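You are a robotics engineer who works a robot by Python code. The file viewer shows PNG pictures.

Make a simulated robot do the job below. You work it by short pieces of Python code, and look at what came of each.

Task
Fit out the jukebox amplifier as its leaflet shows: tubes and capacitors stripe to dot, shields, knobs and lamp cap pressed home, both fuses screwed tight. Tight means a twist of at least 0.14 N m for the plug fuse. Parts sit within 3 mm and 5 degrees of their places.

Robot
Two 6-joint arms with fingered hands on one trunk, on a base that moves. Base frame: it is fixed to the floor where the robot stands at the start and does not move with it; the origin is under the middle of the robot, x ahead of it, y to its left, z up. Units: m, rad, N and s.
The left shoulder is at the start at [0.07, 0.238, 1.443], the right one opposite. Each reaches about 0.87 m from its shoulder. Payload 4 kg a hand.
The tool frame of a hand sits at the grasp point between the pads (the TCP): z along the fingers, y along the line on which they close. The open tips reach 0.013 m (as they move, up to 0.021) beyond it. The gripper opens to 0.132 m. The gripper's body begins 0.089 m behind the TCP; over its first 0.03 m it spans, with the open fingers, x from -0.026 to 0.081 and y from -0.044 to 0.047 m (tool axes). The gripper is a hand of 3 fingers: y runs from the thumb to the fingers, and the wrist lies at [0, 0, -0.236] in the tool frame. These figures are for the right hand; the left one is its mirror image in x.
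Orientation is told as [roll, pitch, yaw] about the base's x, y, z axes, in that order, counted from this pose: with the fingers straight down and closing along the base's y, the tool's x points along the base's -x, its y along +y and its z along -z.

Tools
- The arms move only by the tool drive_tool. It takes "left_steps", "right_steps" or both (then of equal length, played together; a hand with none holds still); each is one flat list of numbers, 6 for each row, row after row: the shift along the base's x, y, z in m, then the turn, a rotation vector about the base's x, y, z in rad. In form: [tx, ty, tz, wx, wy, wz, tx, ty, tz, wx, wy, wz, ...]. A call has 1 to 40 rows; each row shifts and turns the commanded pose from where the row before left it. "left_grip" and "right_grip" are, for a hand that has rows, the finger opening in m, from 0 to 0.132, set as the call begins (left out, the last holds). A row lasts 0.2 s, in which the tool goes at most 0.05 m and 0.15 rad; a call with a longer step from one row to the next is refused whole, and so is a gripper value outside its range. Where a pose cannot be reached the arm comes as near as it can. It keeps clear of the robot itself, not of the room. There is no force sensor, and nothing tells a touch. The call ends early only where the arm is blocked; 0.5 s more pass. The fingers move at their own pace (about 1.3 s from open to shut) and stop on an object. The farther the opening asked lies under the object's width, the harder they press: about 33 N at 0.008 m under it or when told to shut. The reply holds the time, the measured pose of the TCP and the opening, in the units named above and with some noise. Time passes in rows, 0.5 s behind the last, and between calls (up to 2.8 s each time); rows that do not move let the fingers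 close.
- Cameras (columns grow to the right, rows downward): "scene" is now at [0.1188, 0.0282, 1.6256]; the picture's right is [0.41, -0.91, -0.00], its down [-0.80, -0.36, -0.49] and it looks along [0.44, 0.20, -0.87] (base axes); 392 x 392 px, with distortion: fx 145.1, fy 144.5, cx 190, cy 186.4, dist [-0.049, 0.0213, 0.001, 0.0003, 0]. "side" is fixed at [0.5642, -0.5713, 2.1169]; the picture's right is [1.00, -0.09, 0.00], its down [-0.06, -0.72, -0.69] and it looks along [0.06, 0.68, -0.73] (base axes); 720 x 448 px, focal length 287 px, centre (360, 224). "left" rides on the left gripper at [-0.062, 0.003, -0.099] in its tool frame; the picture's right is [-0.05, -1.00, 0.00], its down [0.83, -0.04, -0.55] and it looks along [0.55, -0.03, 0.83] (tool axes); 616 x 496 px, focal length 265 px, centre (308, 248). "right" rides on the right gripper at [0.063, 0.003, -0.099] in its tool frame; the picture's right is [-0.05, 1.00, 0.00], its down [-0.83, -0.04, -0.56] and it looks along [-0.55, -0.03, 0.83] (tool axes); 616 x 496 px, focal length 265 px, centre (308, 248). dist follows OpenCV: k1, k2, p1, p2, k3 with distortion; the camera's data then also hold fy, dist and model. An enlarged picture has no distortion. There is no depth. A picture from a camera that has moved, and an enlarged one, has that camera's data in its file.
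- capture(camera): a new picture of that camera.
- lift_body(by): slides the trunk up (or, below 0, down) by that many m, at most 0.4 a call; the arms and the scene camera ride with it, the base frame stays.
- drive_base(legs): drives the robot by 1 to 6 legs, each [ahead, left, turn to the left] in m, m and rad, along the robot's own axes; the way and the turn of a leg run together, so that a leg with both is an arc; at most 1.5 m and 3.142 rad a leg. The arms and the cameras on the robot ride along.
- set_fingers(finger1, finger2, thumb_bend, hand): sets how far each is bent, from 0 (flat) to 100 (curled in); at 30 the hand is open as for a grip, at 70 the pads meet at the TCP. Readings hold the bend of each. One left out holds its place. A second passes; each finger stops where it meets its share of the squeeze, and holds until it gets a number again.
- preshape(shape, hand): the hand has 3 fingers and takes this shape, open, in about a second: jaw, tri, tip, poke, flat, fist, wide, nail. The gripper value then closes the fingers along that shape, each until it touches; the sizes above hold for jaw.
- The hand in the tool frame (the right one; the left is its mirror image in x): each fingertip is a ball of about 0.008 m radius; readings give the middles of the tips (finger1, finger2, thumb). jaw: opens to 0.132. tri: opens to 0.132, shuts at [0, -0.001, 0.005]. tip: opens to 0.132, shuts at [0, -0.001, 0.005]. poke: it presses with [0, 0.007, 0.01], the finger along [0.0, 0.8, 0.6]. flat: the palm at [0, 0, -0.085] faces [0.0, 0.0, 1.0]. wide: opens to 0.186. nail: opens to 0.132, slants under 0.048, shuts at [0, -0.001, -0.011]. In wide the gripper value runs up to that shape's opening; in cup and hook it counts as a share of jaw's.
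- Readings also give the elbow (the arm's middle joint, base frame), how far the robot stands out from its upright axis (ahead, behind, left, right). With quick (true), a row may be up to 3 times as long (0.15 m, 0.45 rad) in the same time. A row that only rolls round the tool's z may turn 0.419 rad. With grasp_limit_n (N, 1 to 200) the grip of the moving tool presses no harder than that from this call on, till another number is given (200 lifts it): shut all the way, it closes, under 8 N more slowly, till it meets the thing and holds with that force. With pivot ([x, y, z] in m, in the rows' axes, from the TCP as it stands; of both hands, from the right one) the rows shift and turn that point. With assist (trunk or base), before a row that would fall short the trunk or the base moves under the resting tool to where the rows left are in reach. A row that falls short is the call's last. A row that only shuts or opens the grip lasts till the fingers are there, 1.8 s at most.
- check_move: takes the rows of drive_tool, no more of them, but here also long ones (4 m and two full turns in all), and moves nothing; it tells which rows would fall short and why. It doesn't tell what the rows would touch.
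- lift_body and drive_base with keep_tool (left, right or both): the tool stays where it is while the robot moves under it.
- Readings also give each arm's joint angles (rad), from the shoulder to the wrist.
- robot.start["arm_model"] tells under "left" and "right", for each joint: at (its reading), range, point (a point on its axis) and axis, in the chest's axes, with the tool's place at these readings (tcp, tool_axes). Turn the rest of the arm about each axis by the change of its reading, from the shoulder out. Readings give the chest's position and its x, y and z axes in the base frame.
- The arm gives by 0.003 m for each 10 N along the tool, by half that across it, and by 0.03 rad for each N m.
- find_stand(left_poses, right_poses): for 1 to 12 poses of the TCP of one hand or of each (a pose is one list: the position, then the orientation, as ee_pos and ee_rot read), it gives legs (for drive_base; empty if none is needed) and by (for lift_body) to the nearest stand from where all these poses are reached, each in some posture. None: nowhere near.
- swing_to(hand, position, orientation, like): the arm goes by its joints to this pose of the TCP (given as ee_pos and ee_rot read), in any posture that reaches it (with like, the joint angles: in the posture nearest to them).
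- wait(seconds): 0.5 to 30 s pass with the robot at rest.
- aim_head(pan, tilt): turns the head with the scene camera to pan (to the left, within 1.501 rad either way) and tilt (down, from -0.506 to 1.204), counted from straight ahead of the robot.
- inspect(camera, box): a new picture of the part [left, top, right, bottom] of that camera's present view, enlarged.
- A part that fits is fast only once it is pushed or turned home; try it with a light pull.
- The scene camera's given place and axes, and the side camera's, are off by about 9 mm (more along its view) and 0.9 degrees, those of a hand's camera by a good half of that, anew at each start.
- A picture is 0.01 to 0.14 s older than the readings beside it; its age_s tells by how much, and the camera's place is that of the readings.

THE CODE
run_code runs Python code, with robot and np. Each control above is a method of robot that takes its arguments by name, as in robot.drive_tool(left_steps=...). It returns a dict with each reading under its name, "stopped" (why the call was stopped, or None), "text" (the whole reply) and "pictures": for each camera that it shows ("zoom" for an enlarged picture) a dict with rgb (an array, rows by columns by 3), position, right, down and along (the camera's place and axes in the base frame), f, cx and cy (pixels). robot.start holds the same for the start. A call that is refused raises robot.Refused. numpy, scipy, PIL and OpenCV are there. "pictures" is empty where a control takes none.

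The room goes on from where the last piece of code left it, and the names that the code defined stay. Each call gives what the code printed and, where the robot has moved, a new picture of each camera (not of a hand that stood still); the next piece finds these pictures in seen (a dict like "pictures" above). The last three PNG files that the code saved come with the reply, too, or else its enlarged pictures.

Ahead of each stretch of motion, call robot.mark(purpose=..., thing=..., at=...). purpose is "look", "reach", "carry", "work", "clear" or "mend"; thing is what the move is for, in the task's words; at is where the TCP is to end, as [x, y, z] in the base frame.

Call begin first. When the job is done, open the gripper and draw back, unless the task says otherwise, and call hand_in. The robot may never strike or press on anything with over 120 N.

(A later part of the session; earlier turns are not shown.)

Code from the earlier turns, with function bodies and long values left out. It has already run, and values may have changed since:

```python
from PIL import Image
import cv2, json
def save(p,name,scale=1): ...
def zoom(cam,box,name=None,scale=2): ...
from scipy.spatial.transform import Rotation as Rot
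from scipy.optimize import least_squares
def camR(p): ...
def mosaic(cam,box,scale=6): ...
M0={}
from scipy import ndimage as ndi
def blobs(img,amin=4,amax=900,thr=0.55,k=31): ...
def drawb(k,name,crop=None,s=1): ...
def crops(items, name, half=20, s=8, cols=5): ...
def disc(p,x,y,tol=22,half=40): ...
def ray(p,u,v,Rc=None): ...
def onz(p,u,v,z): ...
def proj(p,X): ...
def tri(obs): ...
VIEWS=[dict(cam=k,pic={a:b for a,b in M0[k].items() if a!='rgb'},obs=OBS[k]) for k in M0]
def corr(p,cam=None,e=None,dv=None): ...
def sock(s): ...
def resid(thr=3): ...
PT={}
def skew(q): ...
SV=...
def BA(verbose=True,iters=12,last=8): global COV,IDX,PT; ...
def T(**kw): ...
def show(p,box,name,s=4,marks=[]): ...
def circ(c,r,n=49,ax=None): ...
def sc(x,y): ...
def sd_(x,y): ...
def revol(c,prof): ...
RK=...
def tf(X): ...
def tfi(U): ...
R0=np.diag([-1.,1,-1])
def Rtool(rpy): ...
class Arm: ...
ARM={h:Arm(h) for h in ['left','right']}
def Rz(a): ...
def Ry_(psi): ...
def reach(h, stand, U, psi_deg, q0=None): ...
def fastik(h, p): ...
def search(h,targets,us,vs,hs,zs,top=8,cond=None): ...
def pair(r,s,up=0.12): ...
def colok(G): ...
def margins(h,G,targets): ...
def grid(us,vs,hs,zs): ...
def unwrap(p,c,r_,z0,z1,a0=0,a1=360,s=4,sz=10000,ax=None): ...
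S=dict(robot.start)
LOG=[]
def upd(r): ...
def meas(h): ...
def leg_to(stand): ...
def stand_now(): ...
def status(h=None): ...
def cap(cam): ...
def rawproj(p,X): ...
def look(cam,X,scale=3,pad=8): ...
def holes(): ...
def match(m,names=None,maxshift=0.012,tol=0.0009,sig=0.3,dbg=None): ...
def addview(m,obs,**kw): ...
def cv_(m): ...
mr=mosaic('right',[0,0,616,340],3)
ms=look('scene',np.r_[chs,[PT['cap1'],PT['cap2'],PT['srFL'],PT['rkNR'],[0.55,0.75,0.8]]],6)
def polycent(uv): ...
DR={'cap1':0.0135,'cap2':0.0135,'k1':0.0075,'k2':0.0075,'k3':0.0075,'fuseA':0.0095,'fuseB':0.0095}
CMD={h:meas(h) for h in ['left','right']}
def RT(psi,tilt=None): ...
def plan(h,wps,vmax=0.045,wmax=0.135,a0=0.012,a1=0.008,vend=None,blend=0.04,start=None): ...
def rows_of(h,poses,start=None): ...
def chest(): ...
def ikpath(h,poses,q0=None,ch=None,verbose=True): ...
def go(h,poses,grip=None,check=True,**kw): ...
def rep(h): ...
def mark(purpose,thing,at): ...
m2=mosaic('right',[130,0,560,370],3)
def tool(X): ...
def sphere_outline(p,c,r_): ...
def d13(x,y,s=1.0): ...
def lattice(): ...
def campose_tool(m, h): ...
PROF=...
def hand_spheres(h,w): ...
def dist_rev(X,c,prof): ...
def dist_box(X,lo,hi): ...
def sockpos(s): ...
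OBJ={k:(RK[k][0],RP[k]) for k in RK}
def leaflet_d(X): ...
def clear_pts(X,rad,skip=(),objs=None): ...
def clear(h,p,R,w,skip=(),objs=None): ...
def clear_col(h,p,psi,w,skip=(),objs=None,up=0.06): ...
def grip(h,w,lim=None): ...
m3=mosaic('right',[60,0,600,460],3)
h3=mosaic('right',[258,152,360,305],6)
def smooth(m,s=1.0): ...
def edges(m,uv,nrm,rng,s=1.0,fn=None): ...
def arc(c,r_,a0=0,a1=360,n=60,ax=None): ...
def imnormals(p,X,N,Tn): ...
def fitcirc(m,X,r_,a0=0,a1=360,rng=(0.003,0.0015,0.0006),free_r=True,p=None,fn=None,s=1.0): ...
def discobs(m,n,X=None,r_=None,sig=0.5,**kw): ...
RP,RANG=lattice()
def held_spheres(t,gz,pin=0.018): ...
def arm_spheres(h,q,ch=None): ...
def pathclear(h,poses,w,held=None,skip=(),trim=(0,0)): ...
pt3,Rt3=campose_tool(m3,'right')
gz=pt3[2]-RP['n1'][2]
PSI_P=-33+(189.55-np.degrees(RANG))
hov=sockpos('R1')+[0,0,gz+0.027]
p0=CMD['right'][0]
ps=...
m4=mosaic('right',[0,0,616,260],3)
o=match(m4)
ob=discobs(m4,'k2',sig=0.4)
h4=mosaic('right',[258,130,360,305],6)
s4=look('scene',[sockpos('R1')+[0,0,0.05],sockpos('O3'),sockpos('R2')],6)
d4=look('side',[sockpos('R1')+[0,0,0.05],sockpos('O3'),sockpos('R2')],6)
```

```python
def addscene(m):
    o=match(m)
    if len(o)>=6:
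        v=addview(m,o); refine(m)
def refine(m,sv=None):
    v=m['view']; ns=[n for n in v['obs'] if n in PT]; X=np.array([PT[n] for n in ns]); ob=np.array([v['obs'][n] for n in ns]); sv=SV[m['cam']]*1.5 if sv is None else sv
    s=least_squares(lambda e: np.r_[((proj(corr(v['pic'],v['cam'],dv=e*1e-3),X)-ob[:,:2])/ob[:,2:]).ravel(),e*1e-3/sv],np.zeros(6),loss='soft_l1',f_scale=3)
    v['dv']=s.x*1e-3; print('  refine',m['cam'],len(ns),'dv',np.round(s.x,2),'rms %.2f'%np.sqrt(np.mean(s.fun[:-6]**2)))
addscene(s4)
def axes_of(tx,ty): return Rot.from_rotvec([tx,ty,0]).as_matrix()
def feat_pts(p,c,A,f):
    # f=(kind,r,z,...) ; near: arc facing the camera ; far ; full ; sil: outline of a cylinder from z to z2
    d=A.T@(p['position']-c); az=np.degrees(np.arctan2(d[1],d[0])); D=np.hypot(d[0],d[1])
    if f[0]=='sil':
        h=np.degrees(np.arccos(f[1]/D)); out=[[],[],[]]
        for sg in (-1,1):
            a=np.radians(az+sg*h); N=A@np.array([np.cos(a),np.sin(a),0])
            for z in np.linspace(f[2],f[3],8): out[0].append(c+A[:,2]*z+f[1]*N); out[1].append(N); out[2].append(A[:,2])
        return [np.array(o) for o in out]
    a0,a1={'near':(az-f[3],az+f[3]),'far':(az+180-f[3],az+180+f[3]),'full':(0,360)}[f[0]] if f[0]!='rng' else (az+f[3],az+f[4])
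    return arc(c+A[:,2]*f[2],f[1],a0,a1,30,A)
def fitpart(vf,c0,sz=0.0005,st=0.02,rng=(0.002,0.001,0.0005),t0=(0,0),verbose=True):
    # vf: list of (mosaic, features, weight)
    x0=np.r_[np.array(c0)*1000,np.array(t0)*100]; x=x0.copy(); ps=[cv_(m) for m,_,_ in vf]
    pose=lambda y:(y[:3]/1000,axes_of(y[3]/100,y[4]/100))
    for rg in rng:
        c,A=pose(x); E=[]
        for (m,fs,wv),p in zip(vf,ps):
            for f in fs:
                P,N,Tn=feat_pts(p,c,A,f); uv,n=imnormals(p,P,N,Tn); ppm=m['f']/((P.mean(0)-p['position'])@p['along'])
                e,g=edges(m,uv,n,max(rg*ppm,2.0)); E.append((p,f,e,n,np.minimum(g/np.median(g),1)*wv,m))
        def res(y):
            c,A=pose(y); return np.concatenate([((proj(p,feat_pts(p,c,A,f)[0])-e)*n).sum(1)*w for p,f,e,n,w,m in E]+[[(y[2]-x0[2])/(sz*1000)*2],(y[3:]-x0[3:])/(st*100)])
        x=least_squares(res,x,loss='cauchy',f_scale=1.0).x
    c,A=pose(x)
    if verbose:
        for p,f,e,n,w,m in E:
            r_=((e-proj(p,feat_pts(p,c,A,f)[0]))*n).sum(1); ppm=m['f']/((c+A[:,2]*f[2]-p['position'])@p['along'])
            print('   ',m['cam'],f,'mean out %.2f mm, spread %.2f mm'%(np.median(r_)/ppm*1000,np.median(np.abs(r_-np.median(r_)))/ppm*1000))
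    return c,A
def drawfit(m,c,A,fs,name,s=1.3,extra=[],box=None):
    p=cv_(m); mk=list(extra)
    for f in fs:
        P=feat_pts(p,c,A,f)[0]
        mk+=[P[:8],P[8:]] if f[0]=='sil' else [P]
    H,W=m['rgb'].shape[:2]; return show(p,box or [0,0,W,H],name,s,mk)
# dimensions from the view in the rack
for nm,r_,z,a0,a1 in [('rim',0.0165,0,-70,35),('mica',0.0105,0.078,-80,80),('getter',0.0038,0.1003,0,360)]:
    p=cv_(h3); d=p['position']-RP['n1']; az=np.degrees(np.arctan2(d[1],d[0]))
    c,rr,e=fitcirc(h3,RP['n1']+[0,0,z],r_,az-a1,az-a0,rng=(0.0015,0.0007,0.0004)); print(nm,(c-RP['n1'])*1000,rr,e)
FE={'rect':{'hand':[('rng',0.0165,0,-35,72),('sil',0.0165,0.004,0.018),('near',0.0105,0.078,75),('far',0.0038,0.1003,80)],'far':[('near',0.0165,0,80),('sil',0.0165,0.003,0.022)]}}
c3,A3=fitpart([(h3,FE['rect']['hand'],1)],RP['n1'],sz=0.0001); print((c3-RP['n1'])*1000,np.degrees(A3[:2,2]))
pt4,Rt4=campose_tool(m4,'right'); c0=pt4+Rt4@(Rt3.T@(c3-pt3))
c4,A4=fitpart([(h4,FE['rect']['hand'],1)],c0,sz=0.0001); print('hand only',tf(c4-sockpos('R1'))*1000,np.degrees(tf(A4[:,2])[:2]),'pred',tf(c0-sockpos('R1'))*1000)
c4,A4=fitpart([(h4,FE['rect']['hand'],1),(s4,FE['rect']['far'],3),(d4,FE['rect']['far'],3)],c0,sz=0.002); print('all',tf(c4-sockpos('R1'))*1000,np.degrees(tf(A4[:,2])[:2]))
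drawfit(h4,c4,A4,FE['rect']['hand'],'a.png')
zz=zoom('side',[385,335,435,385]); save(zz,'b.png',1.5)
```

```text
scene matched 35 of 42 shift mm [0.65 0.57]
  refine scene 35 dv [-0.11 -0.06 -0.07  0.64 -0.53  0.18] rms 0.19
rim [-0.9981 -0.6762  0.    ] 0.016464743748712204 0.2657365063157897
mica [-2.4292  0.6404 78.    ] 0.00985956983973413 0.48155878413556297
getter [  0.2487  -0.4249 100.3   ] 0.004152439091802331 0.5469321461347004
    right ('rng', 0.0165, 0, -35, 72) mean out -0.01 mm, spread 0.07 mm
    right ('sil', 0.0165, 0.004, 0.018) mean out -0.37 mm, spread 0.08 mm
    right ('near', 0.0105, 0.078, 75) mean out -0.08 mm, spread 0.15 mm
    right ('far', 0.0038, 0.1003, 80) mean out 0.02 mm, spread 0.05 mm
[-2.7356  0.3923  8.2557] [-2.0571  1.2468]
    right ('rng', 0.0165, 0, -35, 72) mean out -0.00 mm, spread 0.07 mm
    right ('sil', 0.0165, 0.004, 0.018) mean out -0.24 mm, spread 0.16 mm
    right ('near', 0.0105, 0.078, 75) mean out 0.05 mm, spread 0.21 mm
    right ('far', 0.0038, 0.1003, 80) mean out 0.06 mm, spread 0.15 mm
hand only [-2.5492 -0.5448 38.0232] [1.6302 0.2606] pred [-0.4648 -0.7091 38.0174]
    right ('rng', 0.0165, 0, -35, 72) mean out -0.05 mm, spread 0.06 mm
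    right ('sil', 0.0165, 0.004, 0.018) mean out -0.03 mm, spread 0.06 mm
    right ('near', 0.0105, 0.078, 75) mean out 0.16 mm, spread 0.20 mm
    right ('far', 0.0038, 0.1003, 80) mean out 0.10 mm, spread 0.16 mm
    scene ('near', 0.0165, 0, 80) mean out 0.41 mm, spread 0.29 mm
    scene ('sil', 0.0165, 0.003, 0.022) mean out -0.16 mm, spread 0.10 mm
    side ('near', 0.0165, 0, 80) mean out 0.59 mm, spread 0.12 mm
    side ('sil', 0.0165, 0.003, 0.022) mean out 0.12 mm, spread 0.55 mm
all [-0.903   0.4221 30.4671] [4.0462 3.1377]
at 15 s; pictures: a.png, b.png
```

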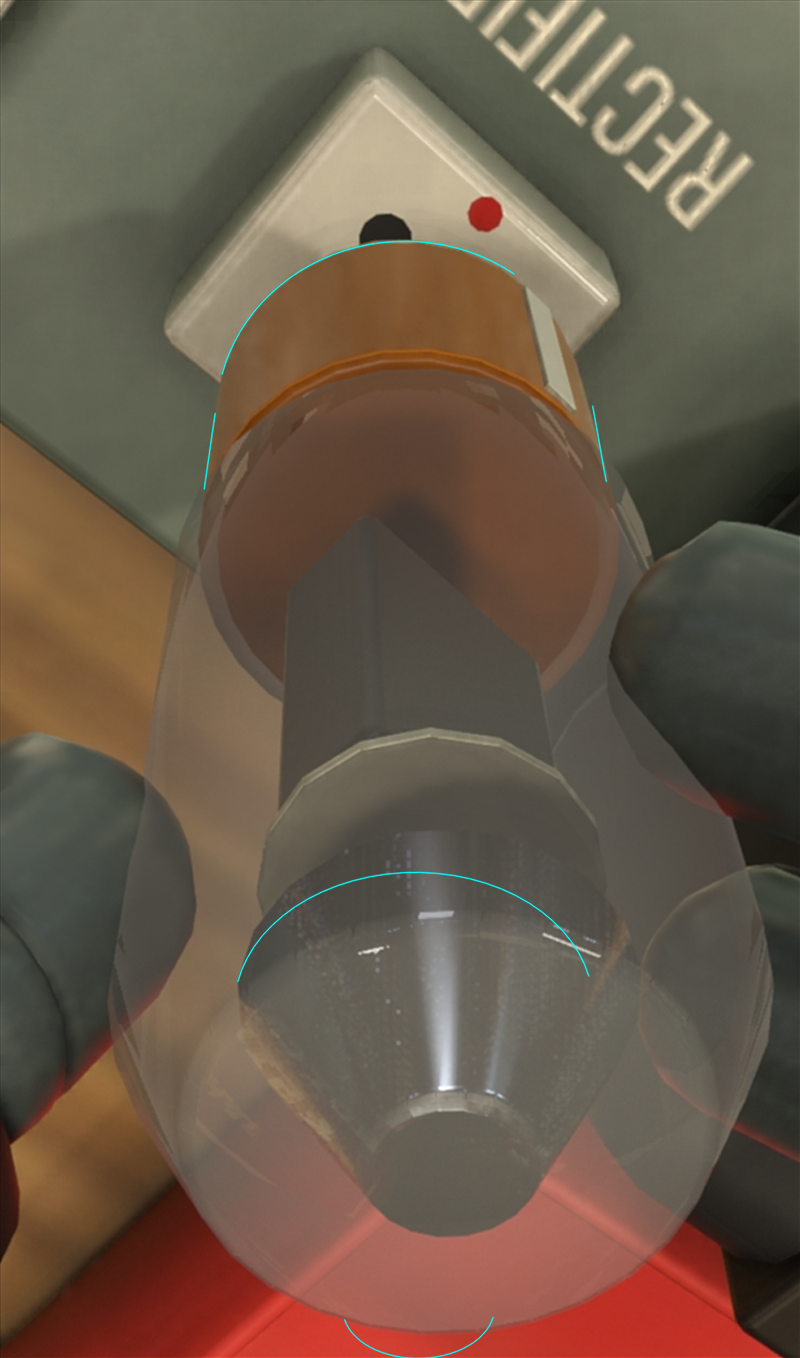

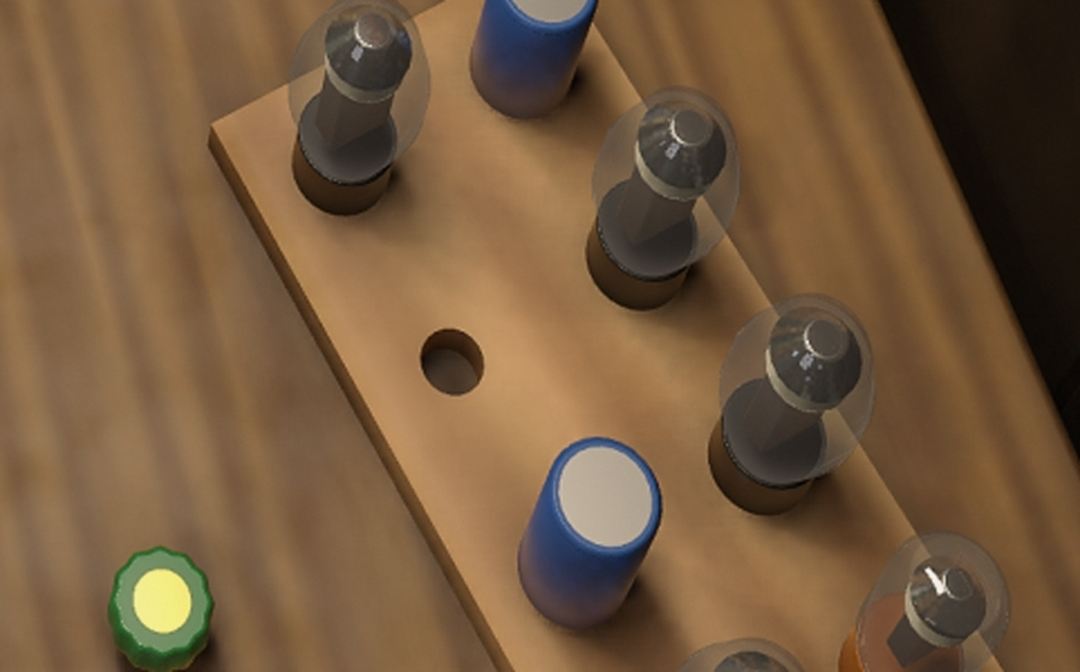

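```python
def fitpart(vf,c0,sz=0.0005,st=0.03,rng=(0.002,0.001,0.0005),t0=(0,0),verbose=True):
    x0=np.r_[np.array(c0)*1000,np.array(t0)*100]; x=x0.copy(); ps=[cv_(m) for m,_,_ in vf]
    pose=lambda y:(y[:3]/1000,axes_of(y[3]/100,y[4]/100))
    for rg in rng:
        c,A=pose(x); E=[]
        for (m,fs,wv),p in zip(vf,ps):
            for f in fs:
                P,N,Tn=feat_pts(p,c,A,f); uv,n=imnormals(p,P,N,Tn); ppm=m['f']/((P.mean(0)-p['position'])@p['along'])
                e,g=edges(m,uv,n,max(rg*ppm,2.0)); E.append((p,f,e,n,np.minimum(g/np.median(g),1)*wv,m))
        def res(y):
            c,A=pose(y); r_=np.concatenate([((proj(p,feat_pts(p,c,A,f)[0])-e)*n).sum(1)*w for p,f,e,n,w,m in E])
            r_=np.sign(r_)*1.5*np.sqrt(np.log1p((r_/1.5)**2))
            return np.r_[r_,(y[2]-x0[2])/(sz*1000)*4,(y[3:]-x0[3:])/(st*100)*4]
        x=least_squares(res,x).x
    c,A=pose(x)
    if verbose:
        for p,f,e,n,w,m in E:
            r_=((e-proj(p,feat_pts(p,c,A,f)[0]))*n).sum(1); ppm=m['f']/((c+A[:,2]*f[2]-p['position'])@p['along'])
            print('   ',m['cam'],f,'out %.2f mm, spread %.2f'%(np.median(r_)/ppm*1000,np.median(np.abs(r_-np.median(r_)))/ppm*1000))
    return c,A
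def camaz(m,X):
    d=cv_(m)['position']-X; return np.degrees(np.arctan2(d[1],d[0]))
for m,k in [(m2,'n1'),(h3,'n1'),(m3,'f3'),(m2,'f3'),(mr,'n1')]:
    az=camaz(m,RP[k]); Rc=Rz(-np.radians(az))
    for nm,r_,z,a0,a1 in [('rim',0.0165,0,-35,70),('mica',0.0103,0.074,-80,80),('getter',0.004,0.1003,0,360)]:
        c,rr,e=fitcirc(m,RP[k]+[0,0,z],r_,az+a0,az+a1,rng=(0.0012,0.0007,0.0004),free_r=(nm!='rim')); print(k,nm,'toward cam, across',np.round((Rc@(c-RP[k]))[:2]*1000,2),'r %.4f e %.2f'%(rr,e))
```

```text
n1 rim toward cam, across [-0.12 -0.07] r 0.0165 e 0.10
n1 mica toward cam, across [-0.07  0.03] r 0.0103 e 0.16
n1 getter toward cam, across [-0.35  0.06] r 0.0041 e 0.19
n1 rim toward cam, across [0.58 1.03] r 0.0165 e 0.25
n1 mica toward cam, across [-0.08  0.46] r 0.0103 e 0.48
n1 getter toward cam, across [-0.41  0.29] r 0.0042 e 0.53
f3 rim toward cam, across [ 0.1  -0.17] r 0.0165 e 0.10
f3 mica toward cam, across [0.36 0.1 ] r 0.0101 e 0.18
f3 getter toward cam, across [1.6  0.03] r 0.0039 e 0.11
f3 rim toward cam, across [-0.13 -0.64] r 0.0165 e 0.14
f3 mica toward cam, across [ 0.19 -0.22] r 0.0101 e 0.14
f3 getter toward cam, across [ 0.45 -0.18] r 0.0039 e 0.11
n1 rim toward cam, across [-0.23 -0.01] r 0.0165 e 0.08
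n1 mica toward cam, across [ 0.15 -0.  ] r 0.0101 e 0.09
n1 getter toward cam, across [-0.24 -0.04] r 0.0041 e 0.17
at 15 s; pictures: none, as the robot has not moved
```

```python
FE={'rect':{'hand':[('rng',0.0165,0,-35,72),('near',0.0102,0.0738,75),('far',0.0041,0.1008,80)],'far':[('near',0.0165,0,80),('sil',0.0165,0.003,0.022)]}}
def stripe(m,c,A,r_,z0,z1,a_exp,span=25,dbg=False):
    im=unwrap(cv_(m),c,r_,z0,z1,a_exp-span,a_exp+span,8,4000,ax=A).astype(np.float32)
    pr=np.median(im.min(2)*0.5+im[...,1]*0.5,0); a=a_exp-span+np.arange(len(pr))/8
    mid=np.abs(a-a_exp)<span*0.6; j=np.argmax(ndi.uniform_filter1d(pr,40)*mid)
    top=np.median(pr[max(j-15,0):j+15]); 
    lo_l=pr[max(j-130,0):j].min(); lo_r=pr[j:j+130].min()
    l=j
    while l>0 and pr[l]>(top+lo_l)/2: l-=1
    r2=j
    while r2<len(pr)-1 and pr[r2]>(top+lo_r)/2: r2+=1
    if dbg: print(np.round(pr[::8]).astype(int).tolist())
    return round((a[l]+a[r2])/2,2),round(a[r2]-a[l],2)
I3=np.eye(3); ra=np.degrees(RANG); print(ra)
for m,k,nm in [(mr,'n1','mr'),(mr,'f3','mr'),(mr,'n3','mr'),(mr,'f2','mr'),(mr,'f1','mr'),(mr,'n2','mr'),(m2,'n2','m2'),(m2,'f3','m2'),(m3,'f3','m3'),(m2,'f2','m2')]:
    print(nm,k,'cam az %.0f'%camaz(m,RP[k]),[stripe(m,RP[k],I3,r_,0.006,0.018,ra) for r_ in (0.0165,0.017,0.0175)])
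c3,A3=fitpart([(h3,FE['rect']['hand'],1)],RP['n1'],sz=0.0002); print((c3-RP['n1'])*1000,np.degrees(A3[:2,2]),[stripe(h3,c3,A3,r_,0.006,0.018,ra) for r_ in (0.0165,0.017,0.0175)])
c0=pt4+Rt4@(Rt3.T@(c3-pt3))
c4,A4=fitpart([(h4,FE['rect']['hand'],1)],c0,sz=0.0002); print('hand only',tf(c4-sockpos('R1'))*1000,np.degrees(tf(A4[:,2])[:2]),'pred',tf(c0-sockpos('R1'))*1000)
c4,A4=fitpart([(h4,FE['rect']['hand'],1),(s4,FE['rect']['far'],2),(d4,FE['rect']['far'],2)],c0,sz=0.002); print('all',tf(c4-sockpos('R1'))*1000,np.degrees(tf(A4[:,2])[:2]))
print([stripe(h4,c4,A4,r_,0.006,0.018,189.5) for r_ in (0.0165,0.017,0.0175)],[stripe(s4,c4,A4,r_,0.006,0.018,189.5) for r_ in (0.0165,0.017,0.0175)])
d=sockpos('O1')-sockpos('P3'); print('chassis dir',np.degrees(np.arctan2(d[1],d[0]))+90)
drawfit(h4,c4,A4,FE['rect']['hand'],'a.png',extra=[PT['R1_d'],PT['R1_nr']])
```

```text
111.85944806549769
mr n1 cam az 151 [(np.float64(110.98), np.float64(12.25)), (np.float64(112.61), np.float64(11.5)), (np.float64(114.11), np.float64(11.0))]
mr f3 cam az 146 [(np.float64(111.11), np.float64(12.0)), (np.float64(112.36), np.float64(11.5)), (np.float64(113.48), np.float64(11.0))]
mr n3 cam az 135 [(np.float64(111.36), np.float64(12.25)), (np.float64(112.17), np.float64(11.62)), (np.float64(112.92), np.float64(11.38))]
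mr f2 cam az 153 [(np.float64(110.92), np.float64(13.12)), (np.float64(112.67), np.float64(12.38)), (np.float64(114.23), np.float64(11.75))]
mr f1 cam az 164 [(np.float64(110.17), np.float64(13.12)), (np.float64(112.86), np.float64(12.0)), (np.float64(115.17), np.float64(11.12))]
mr n2 cam az 141 [(np.float64(109.17), np.float64(12.38)), (np.float64(110.42), np.float64(11.88)), (np.float64(111.48), np.float64(11.25))]
m2 n2 cam az 138 [(np.float64(109.05), np.float64(12.62)), (np.float64(110.17), np.float64(12.12)), (np.float64(111.17), np.float64(11.38))]
m2 f3 cam az 147 [(np.float64(110.36), np.float64(12.75)), (np.float64(111.73), np.float64(12.0)), (np.float64(112.98), np.float64(11.25))]
m3 f3 cam az 144 [(np.float64(111.36), np.float64(12.0)), (np.float64(112.48), np.float64(11.5)), (np.float64(113.61), np.float64(11.0))]
m2 f2 cam az 161 [(np.float64(109.61), np.float64(14.5)), (np.float64(112.17), np.float64(13.12)), (np.float64(114.42), np.float64(12.12))]
    right ('rng', 0.0165, 0, -35, 72) out 0.01 mm, spread 0.03
    right ('near', 0.0102, 0.0738, 75) out -0.08 mm, spread 0.06
    right ('far', 0.0041, 0.1008, 80) out -0.05 mm, spread 0.07
[-0.971  -0.6932 -0.0584] [0.5909 0.1982] [(np.float64(108.73), np.float64(12.5)), (np.float64(111.48), np.float64(11.0)), (np.float64(113.86), np.float64(9.75))]
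    right ('rng', 0.0165, 0, -35, 72) out 0.00 mm, spread 0.04
    right ('near', 0.0102, 0.0738, 75) out -0.08 mm, spread 0.04
    right ('far', 0.0041, 0.1008, 80) out -0.45 mm, spread 0.01
hand only [-0.2033  0.7465 29.6336] [-0.4628  0.5396] pred [ 1.1873  0.5774 29.7089]
    right ('rng', 0.0165, 0, -35, 72) out 0.02 mm, spread 0.06
    right ('near', 0.0102, 0.0738, 75) out -0.05 mm, spread 0.05
    right ('far', 0.0041, 0.1008, 80) out -0.03 mm, spread 0.06
    scene ('near', 0.0165, 0, 80) out -0.19 mm, spread 0.24
    scene ('sil', 0.0165, 0.003, 0.022) out -0.35 mm, spread 0.18
    side ('near', 0.0165, 0, 80) out -0.29 mm, spread 0.16
    side ('sil', 0.0165, 0.003, 0.022) out 0.39 mm, spread 0.64
all [ 0.2149  1.098  27.4589] [-0.1637  0.8592]
[(np.float64(184.31), np.float64(12.12)), (np.float64(187.56), np.float64(10.62)), (np.float64(190.25), np.float64(9.5))] [(np.float64(186.5), np.float64(11.75)), (np.float64(187.44), np.float64(11.38)), (np.float64(188.25), np.float64(11.0))]
chassis dir 189.48268384972022
at 15 s; pictures: a.png
```

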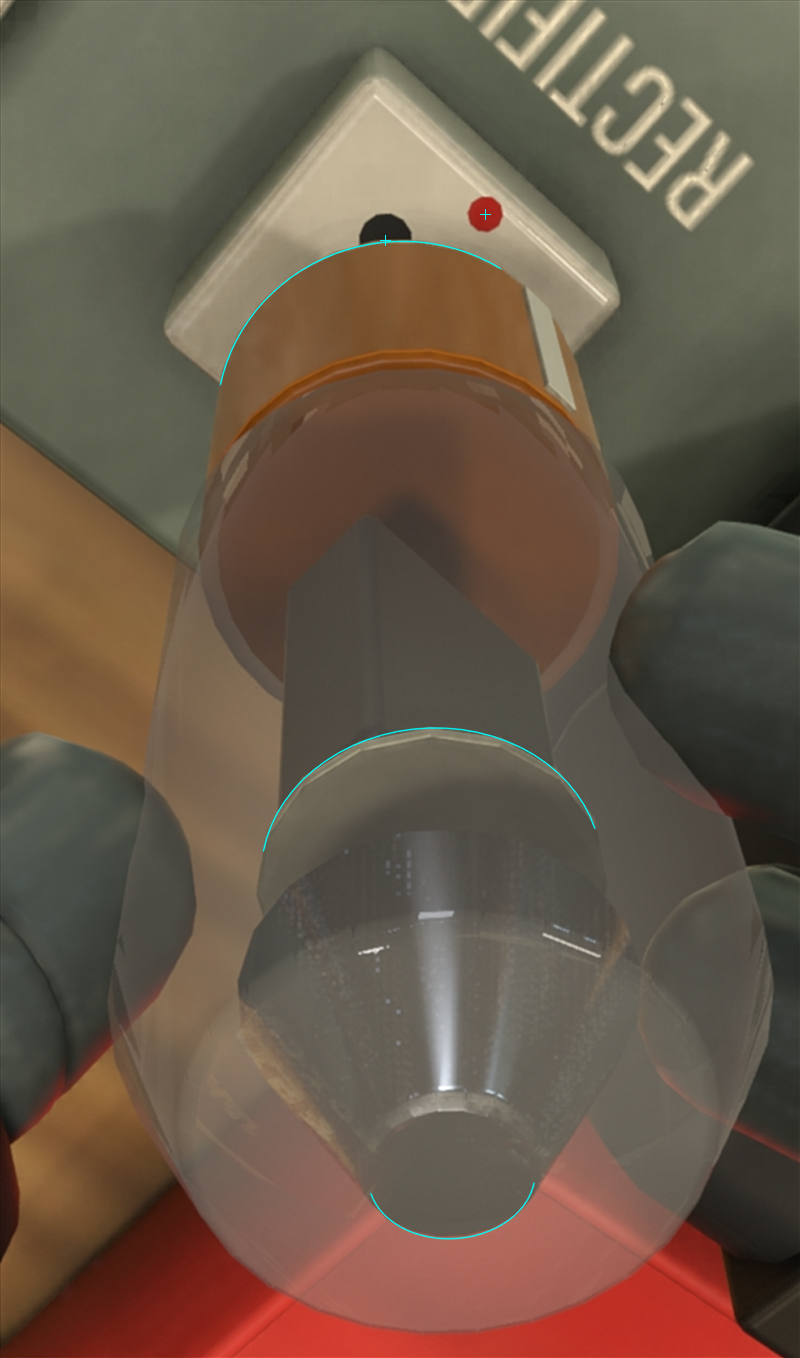

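```python
def chdir():
    d=sockpos('O1')-sockpos('P3'); return np.degrees(np.arctan2(d[1],d[0]))+90
def aligned(h,ptm,Rtm,c,A,dyaw,target):
    """tool pose that puts the part's base centre c (axes A) upright on target, turned by dyaw deg"""
    ax=np.cross(A[:,2],[0,0,1.]); D=Rz(np.radians(dyaw))@Rot.from_rotvec(ax).as_matrix()
    return target+D@(ptm-c),D@Rtm
CMD['right']=(pt4,Rt4)
seat_p,seat_R=aligned('right',pt4,Rt4,c4,A4,chdir()-186.8,sockpos('R1'))
print(tf(seat_p))
ps=plan('right',[(seat_p+[0,0,0.019],seat_R,0.01),(seat_p+[0,0,0.009],seat_R,0.004)],blend=0.002)
r=go('right',ps)
def survey(h,t,c0,a_exp,rs=0.0168,far=True,name='a.png',sz=0.001,t0=(0,0),addba=False,zs=(0.006,0.018)):
    mm=mosaic(h,[0,0,616,245],3); o=match(mm); addview(mm,o); refine(mm)
    hh=look(h,[c0,c0+[0,0,PROF[t][-1][1]],c0+[0.017,0.017,0],c0-[0.017,0.017,0],c0+[0.017,-0.017,0],c0-[0.017,-0.017,0]],6,10); hh['view']=mm['view']
    vf=[(hh,FE[t]['hand'],1)]; out=dict(m=mm,h=hh)
    if far:
        ss=look('scene',[c0],6); addscene(ss); dd=look('side',[c0],6); dd['view']=M0['side']['view']; out.update(s=ss,d=dd)
        for k in (far if far is not True else 'sd'):
            if 'view' in out[k]: vf.append((out[k],FE[t]['far'],2))
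    c,A=fitpart(vf,c0,sz=sz,t0=t0); out.update(c=c,A=A); out['pt'],out['Rt']=campose_tool(mm,h)
    if a_exp is not None:
        out['stripe']=stripe(hh,c,A,rs,*zs,a_exp); print('stripe',out['stripe'], stripe(out['s'],c,A,rs,*zs,a_exp) if far and 'view' in out['s'] else '')
    ims=[drawfit(hh,c,A,FE[t]['hand'],None,1.0)]
    if far:
        for k in 'sd':
            if 'view' in out[k]:
                uv=proj(cv_(out[k]),c+[0,0,0.03]); ims.append(drawfit(out[k],c,A,FE[t]['far'],None,4,box=[uv[0]-70,uv[1]-90,uv[0]+70,uv[1]+90]))
    Hh=max(i.shape[0] for i in ims); Image.fromarray(np.hstack([np.pad(i,((0,Hh-i.shape[0]),(0,0),(0,0))) for i in ims])).save(name)
    return out
pt,Rt=meas('right'); inh=Rt4.T@(c4-pt4)
v5=survey('right','rect',pt+Rt@inh,189.5)
print('base-socket',tf(v5['c']-sockpos('R1'))*1000,'lean',np.degrees(tf(v5['A'][:,2])[:2]),'tool-cmd',tf(v5['pt']-CMD['right'][0])*1000,'in hand',v5['Rt'].T@(v5['c']-v5['pt'])*1000,inh*1000)
```

```text
[0.5958 0.2087 0.9279]
rows 5 joint margins [1.77 0.28 0.91 2.77 0.4  1.46] ik err 0.0000 q end [ 0.62 -0.12  0.95 -0.08 -1.56 -1.55]
right U [0.5955 0.2086 0.9339] meas-cmd mm [-0.4 -0.1 -3. ] deg [-0.28  0.27 -0.02] w 0.0264 chest z 1.4429 t 16.3
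right matched 22 of 27 shift mm [-1.22  0.28]
  refine right 22 dv [ 1.16 -0.63  0.38 -0.3   0.28  0.94] rms 0.23
scene matched 31 of 39 shift mm [0.56 0.21]
  refine scene 31 dv [-0.28 -0.04 -0.42  0.33 -0.43  0.15] rms 0.18
    right ('rng', 0.0165, 0, -35, 72) out 0.02 mm, spread 0.04
    right ('near', 0.0102, 0.0738, 75) out 0.02 mm, spread 0.07
    right ('far', 0.0041, 0.1008, 80) out -0.53 mm, spread 0.05
    scene ('near', 0.0165, 0, 80) out -0.37 mm, spread 0.24
    scene ('sil', 0.0165, 0.003, 0.022) out -0.36 mm, spread 0.27
    side ('near', 0.0165, 0, 80) out -0.75 mm, spread 0.20
    side ('sil', 0.0165, 0.003, 0.022) out -0.53 mm, spread 0.33
stripe (np.float64(186.69), np.float64(12.12)) (np.float64(190.19), np.float64(11.88))
base-socket [0.4708 0.5411 7.1425] lean [-0.1012  0.3626] tool-cmd [-1.4263  0.6199 -3.6462] in hand [-2.1151 -0.596  80.0869] [-0.3388  0.8862 81.8974]
at 16 s; pictures: scene, right, side, a.png
```

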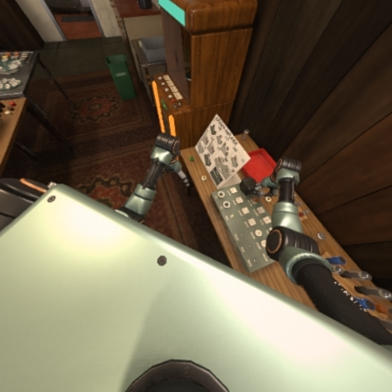

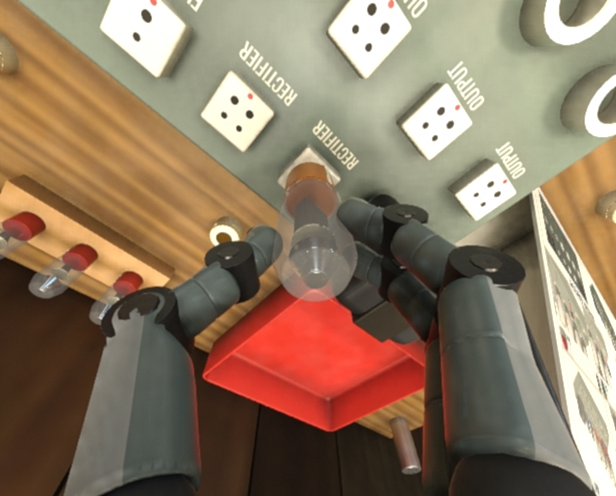

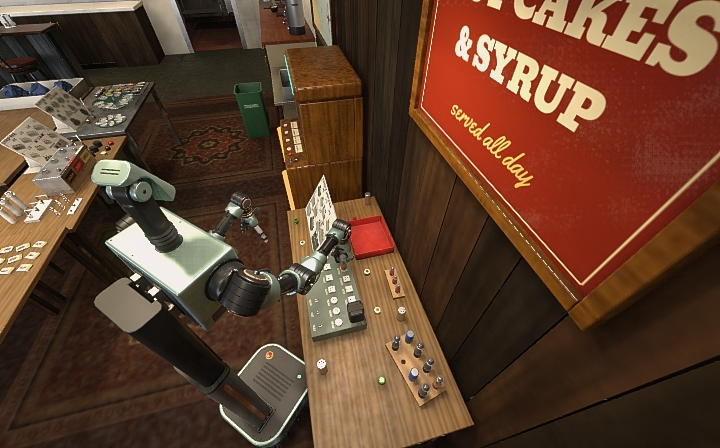

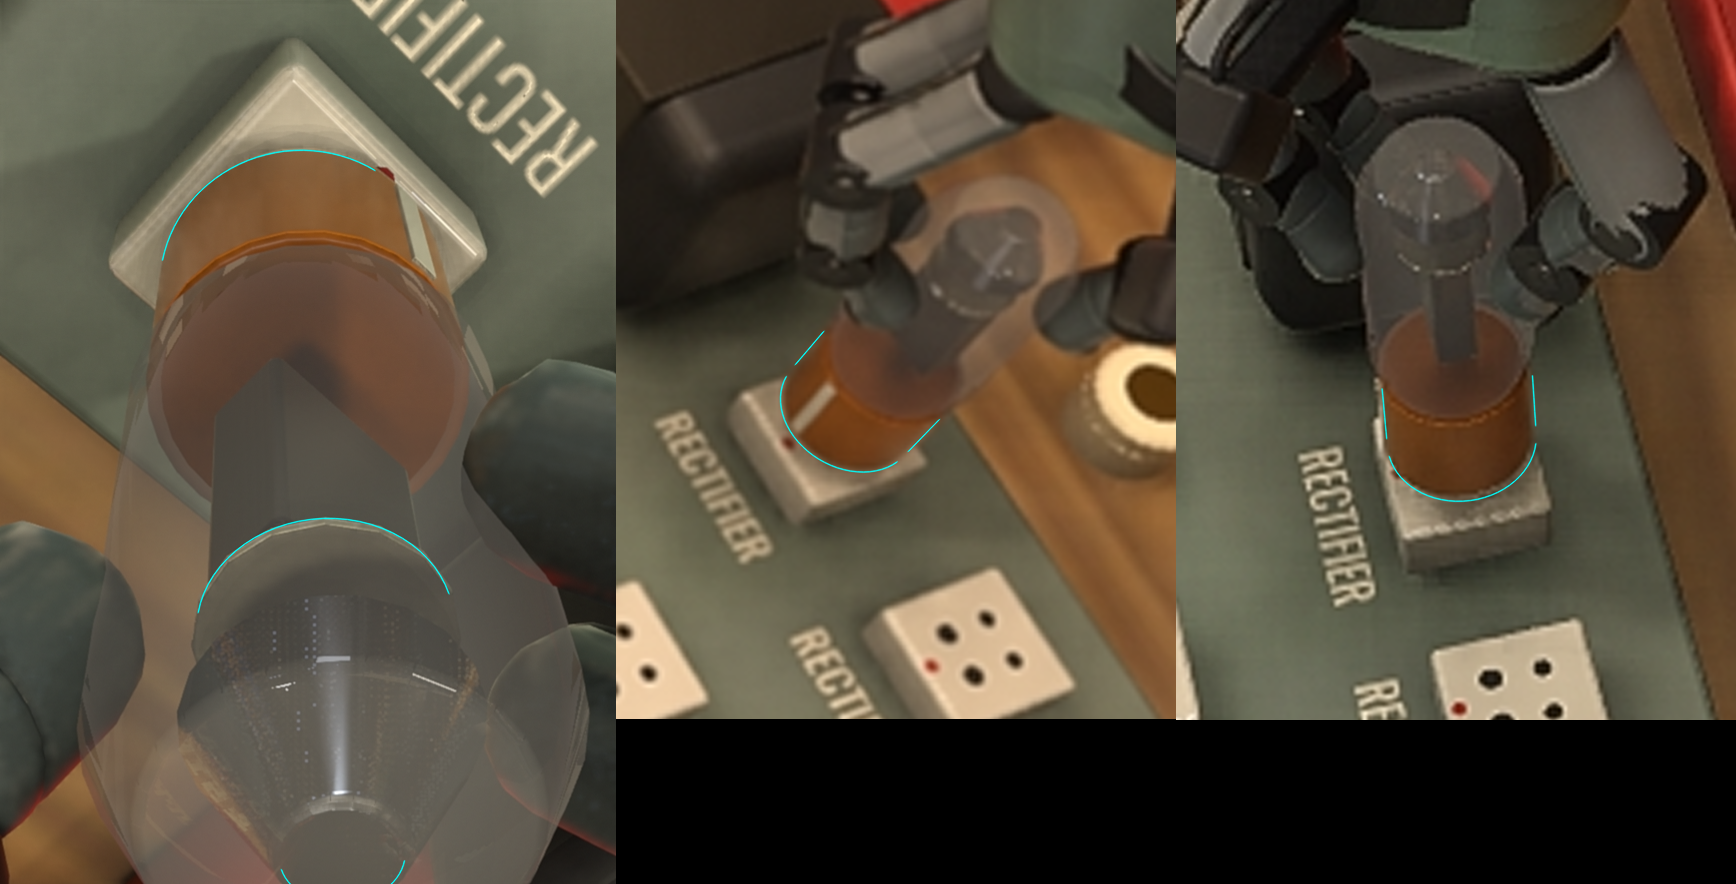

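```python
def mount(pic,rd,h):
    pt=np.array(rd[h+'_ee_pos']); Rt=Rtool(rd[h+'_ee_rot']); return Rt.T@(pic['position']-pt),camR(pic)@Rt
print([ (l['clock'],l['right_ee_pos']) for l in LOG])
for nm,pic,rd in [('start',M0['right'],robot.start),('mr',mr,LOG[0]),('m2',m2,LOG[1]),('m3',m3,LOG[3]),('m4',m4,LOG[4]),('v5',v5['m'],LOG[5]),('seen',seen['right'],LOG[5]),('now',cap('right'),LOG[5])]:
    t,R=mount(pic,rd,'right'); print(nm,t*1000,R[0],R[2],pic['position'],pic.get('age_s'))
print(mount(M0['left'],robot.start,'left'))
```

```text
[(2.8, [0.6595, -0.0164, 1.0762]), (6.5, [0.791, -0.1623, 0.9214]), (8.3, [0.7879, -0.1618, 0.8602]), (9.4, [0.7883, -0.1618, 0.8598]), (15.0, [0.5523, 0.3071, 0.9548]), (16.3, [0.5526, 0.3045, 0.9339])]
start [ 62.8984   4.0374 -98.0117] [-0.0528  0.9986 -0.    ] [-0.5547 -0.0293  0.8315] [ 0.3355 -0.4425  1.1749] 0.038
mr [ 63.2458   3.2632 -99.2415] [-0.054   0.9985  0.0003] [-0.5554 -0.0302  0.831 ] [ 0.6204 -0.0657  1.1757] 0.043
m2 [ 63.0149   2.1871 -99.0752] [-0.0503  0.9987  0.0013] [-0.5549 -0.0291  0.8314] [ 0.7294 -0.1483  1.0204] 0.044
m3 [ 62.6978   2.3887 -99.8024] [-0.0538  0.9986 -0.0007] [-0.5545 -0.0293  0.8317] [ 0.7319 -0.1343  0.9596] 0.026
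m4 [ 62.9075   3.6388 -97.2754] [-0.0532  0.9986 -0.0019] [-0.5544 -0.028   0.8318] [0.5125 0.2579 1.0519] 0.05
v5 [  62.3388    2.9283 -100.7777] [-0.0529  0.9986  0.0005] [-0.5545 -0.0298  0.8317] [0.517  0.2527 1.0344] 0.03
seen [  62.3388    2.9283 -100.7777] [-0.0529  0.9986  0.0005] [-0.5545 -0.0298  0.8317] [0.517  0.2527 1.0344] 0.03
now [  62.3388    2.9283 -100.7777] [-0.0529  0.9986  0.0005] [-0.5545 -0.0298  0.8317] [0.517  0.2527 1.0344] 0.03
(array([-0.0627,  0.0046, -0.0999]), array([[-0.0505, -0.9987, -0.0009],
       [ 0.8311, -0.0415, -0.5546],
       [ 0.5538, -0.0287,  0.8321]]))
at 16 s; pictures: none, as the robot has not moved
```

```python
def orth(R): U,_,Vt=np.linalg.svd(R); return U@Vt
ms_=[mount(pic,rd,'right') for pic,rd in [(M0['right'],robot.start),(mr,LOG[0]),(m2,LOG[1]),(m3,LOG[3]),(m4,LOG[4]),(v5['m'],LOG[5])]]
Rm=orth(np.mean([m_[1] for m_ in ms_],0)); Mx=np.diag([-1.,1,1])
MOUNT={'right':(np.array([0.0629,0.003,-0.099]),Rm),'left':(np.array([-0.0624,0.003,-0.099]),orth(np.array([[-0.0505,-0.9987,0],[0.8311,-0.042,-0.5546],[0.5538,-0.028,0.8321]])))}
def campose_tool(m,h):
    q=corr(m['view']['pic'],h,e=np.zeros(6),dv=np.zeros(6))   # nominal
    p1=corr(m['view']['pic'],h); p2=cv_(m)
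    Rt=camR(q).T@MOUNT[h][1]; pt=q['position']-Rt@MOUNT[h][0]
    D=camR(p2).T@camR(p1); return p2['position']+D@(pt-p1['position']),D@Rt
for m in (m2,m3,m4,v5['m']):
    a,b=campose_tool(m,'right'); print(tf(a),np.degrees(Rot.from_matrix(b@R0.T).as_euler('xyz')))
a4,b4=campose_tool(m4,'right'); a5,b5=campose_tool(v5['m'],'right'); a3,b3=campose_tool(m3,'right')
print('in hand',b3.T@(c3-a3)*1000,b4.T@(c4-a4)*1000,b5.T@(v5['c']-a5)*1000)
print('commanded shift',tf(CMD['right'][0]-pt4)*1000,'real',tf(a5-a4)*1000)
print('commanded turn',np.degrees(Rot.from_matrix(CMD['right'][1]@Rt4.T).as_rotvec()),'real',np.degrees(Rot.from_matrix(b5@b4.T).as_rotvec()))
CMD['right']=(a5,b5)
gap=v5['c'][2]-sockpos('R1')[2]
seat=a5-[0,0,gap]+np.r_[(sockpos('R1')-v5['c'])[:2],0]*0.7
mark('work','rectifier tube',seat)
ps=plan('right',[(seat-[0,0,0.005],b5,0.003)])
r=go('right',ps)
v6=survey('right','rect',sockpos('R1')+[0,0,0.001],189.5,sz=0.003)
def report(v,s,h):
    print('base-socket',np.round(tf(v['c']-s)*1000,2),'lean',np.round(np.degrees(tf(v['A'][:,2])[:2]),2),'tool-cmd',np.round(tf(v['pt']-CMD[h][0])*1000,2),'in hand',np.round(v['Rt'].T@(v['c']-v['pt'])*1000,2))
report(v6,sockpos('R1'),'right')
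```

```text
[ 0.7522 -0.2909  0.921 ] [ -0.3032   0.0173 -10.2169]
[ 0.7506 -0.2916  0.8603] [ -0.0337   0.052  -23.8264]
[0.5951 0.2115 0.9537] [ 0.3421 -0.1713 53.9244]
[0.5949 0.2095 0.935 ] [ 0.9821 -0.2886 56.5703]
in hand [-0.5388  0.3419 80.1729] [-0.4202 -0.0575 80.1417] [-1.6078 -0.413  81.8476]
commanded shift [  0.1369  -2.2927 -18.4893] real [ -0.2198  -1.9472 -18.622 ]
commanded turn [0.8129 0.3231 2.6826] real [0.4612 0.459  2.6485]
rows 5 joint margins [1.78 0.28 0.84 2.79 0.46 1.46] ik err 0.0000 q end [ 0.63 -0.12  0.88 -0.07 -1.51 -1.54]
right U [0.5947 0.2082 0.926 ] meas-cmd mm [ 0.1 -0.9  3.1] deg [ 0.12 -0.28  0.09] w 0.0271 chest z 1.4433 t 17.6
right matched 21 of 26 shift mm [-0.64 -1.02]
  refine right 21 dv [ 0.74  0.99  0.42  1.52 -0.41  1.69] rms 1.07
scene matched 32 of 40 shift mm [0.62 0.5 ]
  refine scene 32 dv [-0.03 -0.12  0.    0.52 -0.54  0.27] rms 0.18
    right ('rng', 0.0165, 0, -35, 72) out 0.03 mm, spread 0.03
    right ('near', 0.0102, 0.0738, 75) out -0.03 mm, spread 0.05
    right ('far', 0.0041, 0.1008, 80) out -0.04 mm, spread 0.06
    scene ('near', 0.0165, 0, 80) out -0.51 mm, spread 0.18
    scene ('sil', 0.0165, 0.003, 0.022) out -0.58 mm, spread 0.15
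    side ('near', 0.0165, 0, 80) out -0.40 mm, spread 0.15
    side ('sil', 0.0165, 0.003, 0.022) out -0.32 mm, spread 0.28
stripe (np.float64(188.69), np.float64(11.12)) (np.float64(189.94), np.float64(11.62))
base-socket [ 0.18  0.25 -0.37] lean [-0.08 -0.15] tool-cmd [0.22 0.4  2.41] in hand [-0.9  -0.29 79.63]
at 18 s; pictures: scene, right, side, a.png
```

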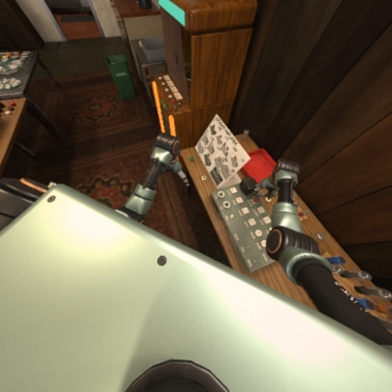

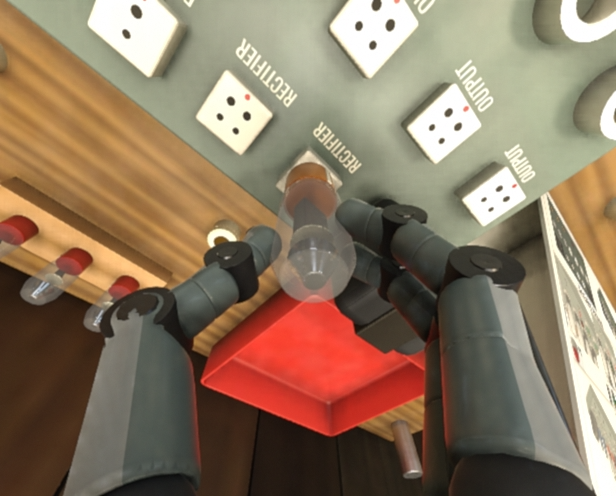

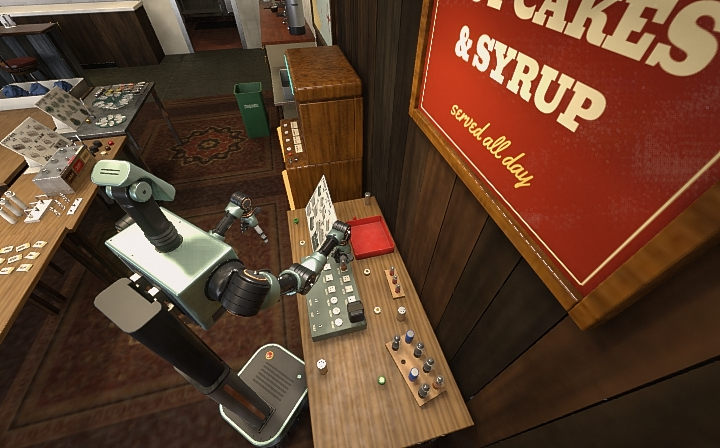

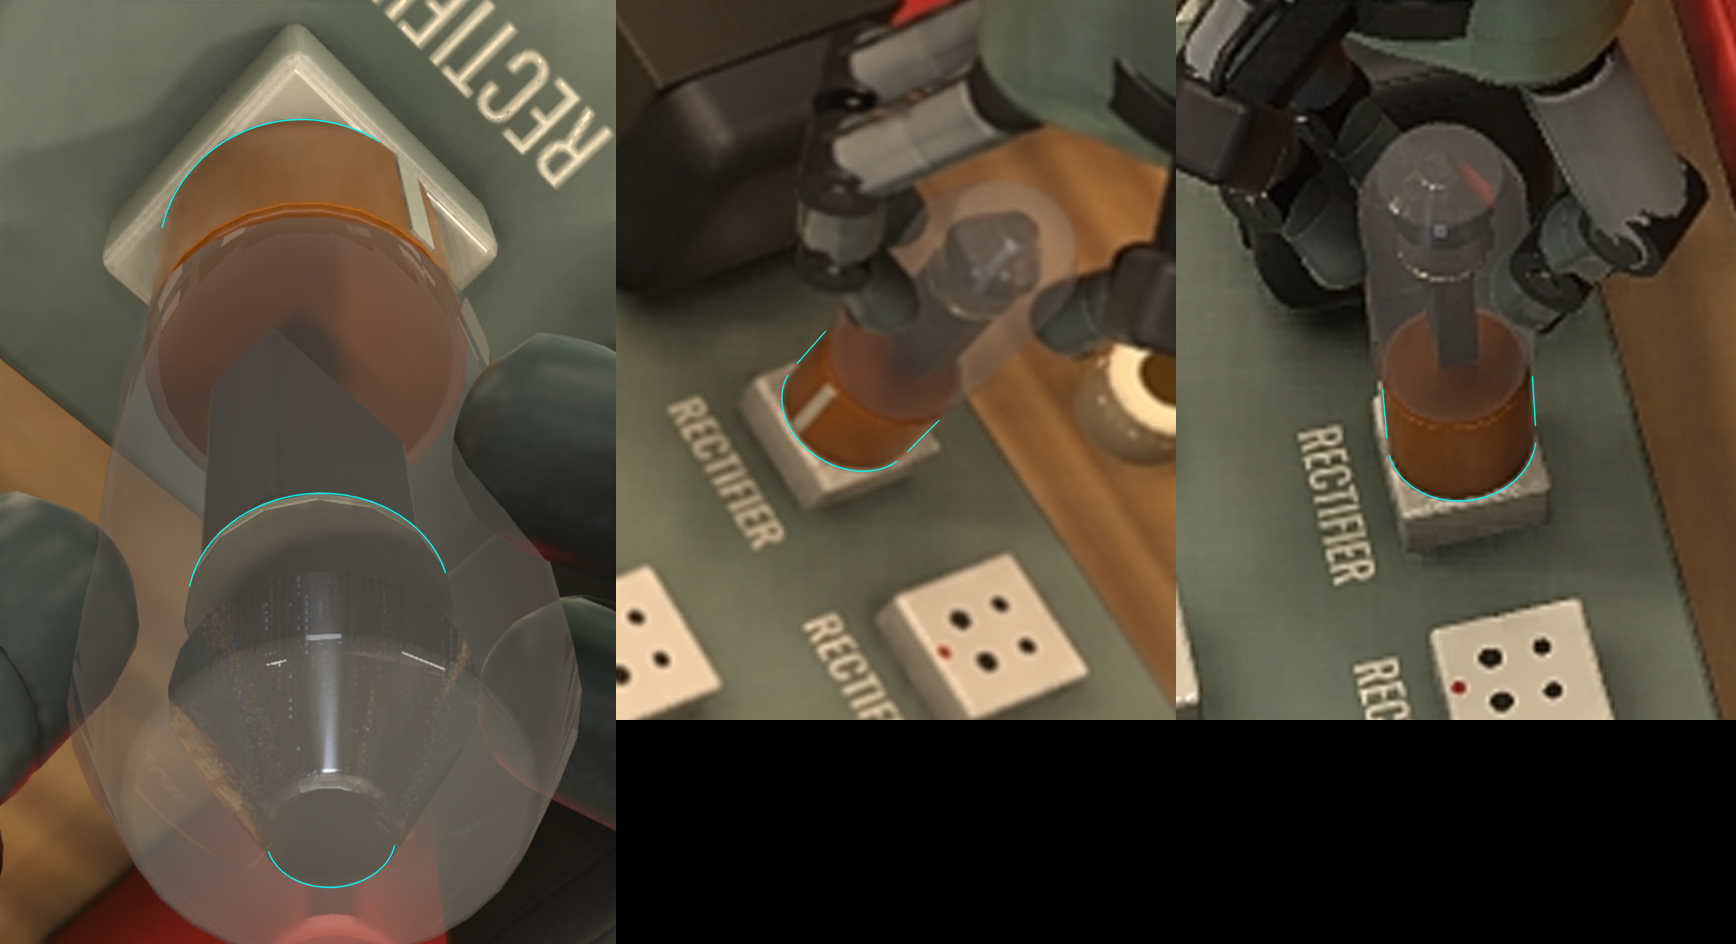

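```python
neutral=v6['pt']+[0,0,0.0005]; Rn=CMD['right'][1]; neutral[:2]=CMD['right'][0][:2]
ps=[(neutral+[0,0,z],Rn) for z in (-0.005,-0.007,-0.007,-0.003,0.0005,0.002)]
r=go('right',ps)
v7=survey('right','rect',sockpos('R1')+[0,0,0.0],189.5,sz=0.003)
report(v7,sockpos('R1'),'right'); print(tf(v7['pt']-v6['pt'])*1000,S['right_fingertips'])
def shift_between(ma,mb,X,half=14):
    pa,pb=cv_(ma),cv_(mb); ua,ub=proj(pa,X),proj(pb,X)
    A_=cv2.getRectSubPix(ma['rgb'].astype(np.float32),(2*half,2*half),tuple(ua-0.5)); 
    def f(d): return (cv2.getRectSubPix(mb['rgb'].astype(np.float32),(2*half,2*half),(ub[0]-0.5+d[0],ub[1]-0.5+d[1]))-A_).ravel()
    g=[(np.abs(f((x,y))).mean(),x,y) for x in np.arange(-3,3.01,0.1) for y in np.arange(-4,4.01,0.1)]
    return np.round(min(g),2), 'px per mm of height',np.round(proj(pa,X+[0,0,0.001])-ua,2)
print(shift_between(v6['d'],v7['d'],sockpos('R1')+[0,-0.008,0.022]))
```

```text
rows 6 joint margins [1.79 0.29 0.82 2.79 0.48 1.46] ik err 0.0000 q end [ 0.63 -0.11  0.9  -0.07 -1.53 -1.54]
right U [0.5945 0.2083 0.9264] meas-cmd mm [-0.1 -0.9 -1.4] deg [-0.17 -0.09  0.04] w 0.0282 chest z 1.443 t 18.9
right matched 21 of 27 shift mm [-1.08 -1.05]
  refine right 21 dv [ 1.18  0.81  0.41 -0.14  0.21  0.71] rms 0.21
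scene matched 31 of 39 shift mm [0.59 0.4 ]
  refine scene 31 dv [-0.06 -0.05 -0.05  0.49 -0.49  0.29] rms 0.18
    right ('rng', 0.0165, 0, -35, 72) out 0.03 mm, spread 0.03
    right ('near', 0.0102, 0.0738, 75) out -0.05 mm, spread 0.05
    right ('far', 0.0041, 0.1008, 80) out -0.03 mm, spread 0.06
    scene ('near', 0.0165, 0, 80) out -0.44 mm, spread 0.23
    scene ('sil', 0.0165, 0.003, 0.022) out -0.60 mm, spread 0.14
    side ('near', 0.0165, 0, 80) out -0.36 mm, spread 0.17
    side ('sil', 0.0165, 0.003, 0.022) out -0.43 mm, spread 0.18
stripe (np.float64(188.56), np.float64(11.12)) (np.float64(189.81), np.float64(11.62))
base-socket [ 0.21  0.23 -0.39] lean [-0.05 -0.18] tool-cmd [ 0.11  0.42 -2.21] in hand [-1.36 -0.51 79.94]
[-0.1151  0.0222  0.2917] [[0.0124, 0.018, 0.0039], [-0.0124, 0.0212, 0.0054], [0.0, -0.0208, 0.0026]]
(array([1.23, 0.2 , 0.  ]), 'px per mm of height', array([-0.05, -0.66]))
at 19 s; pictures: scene, side, a.png
```

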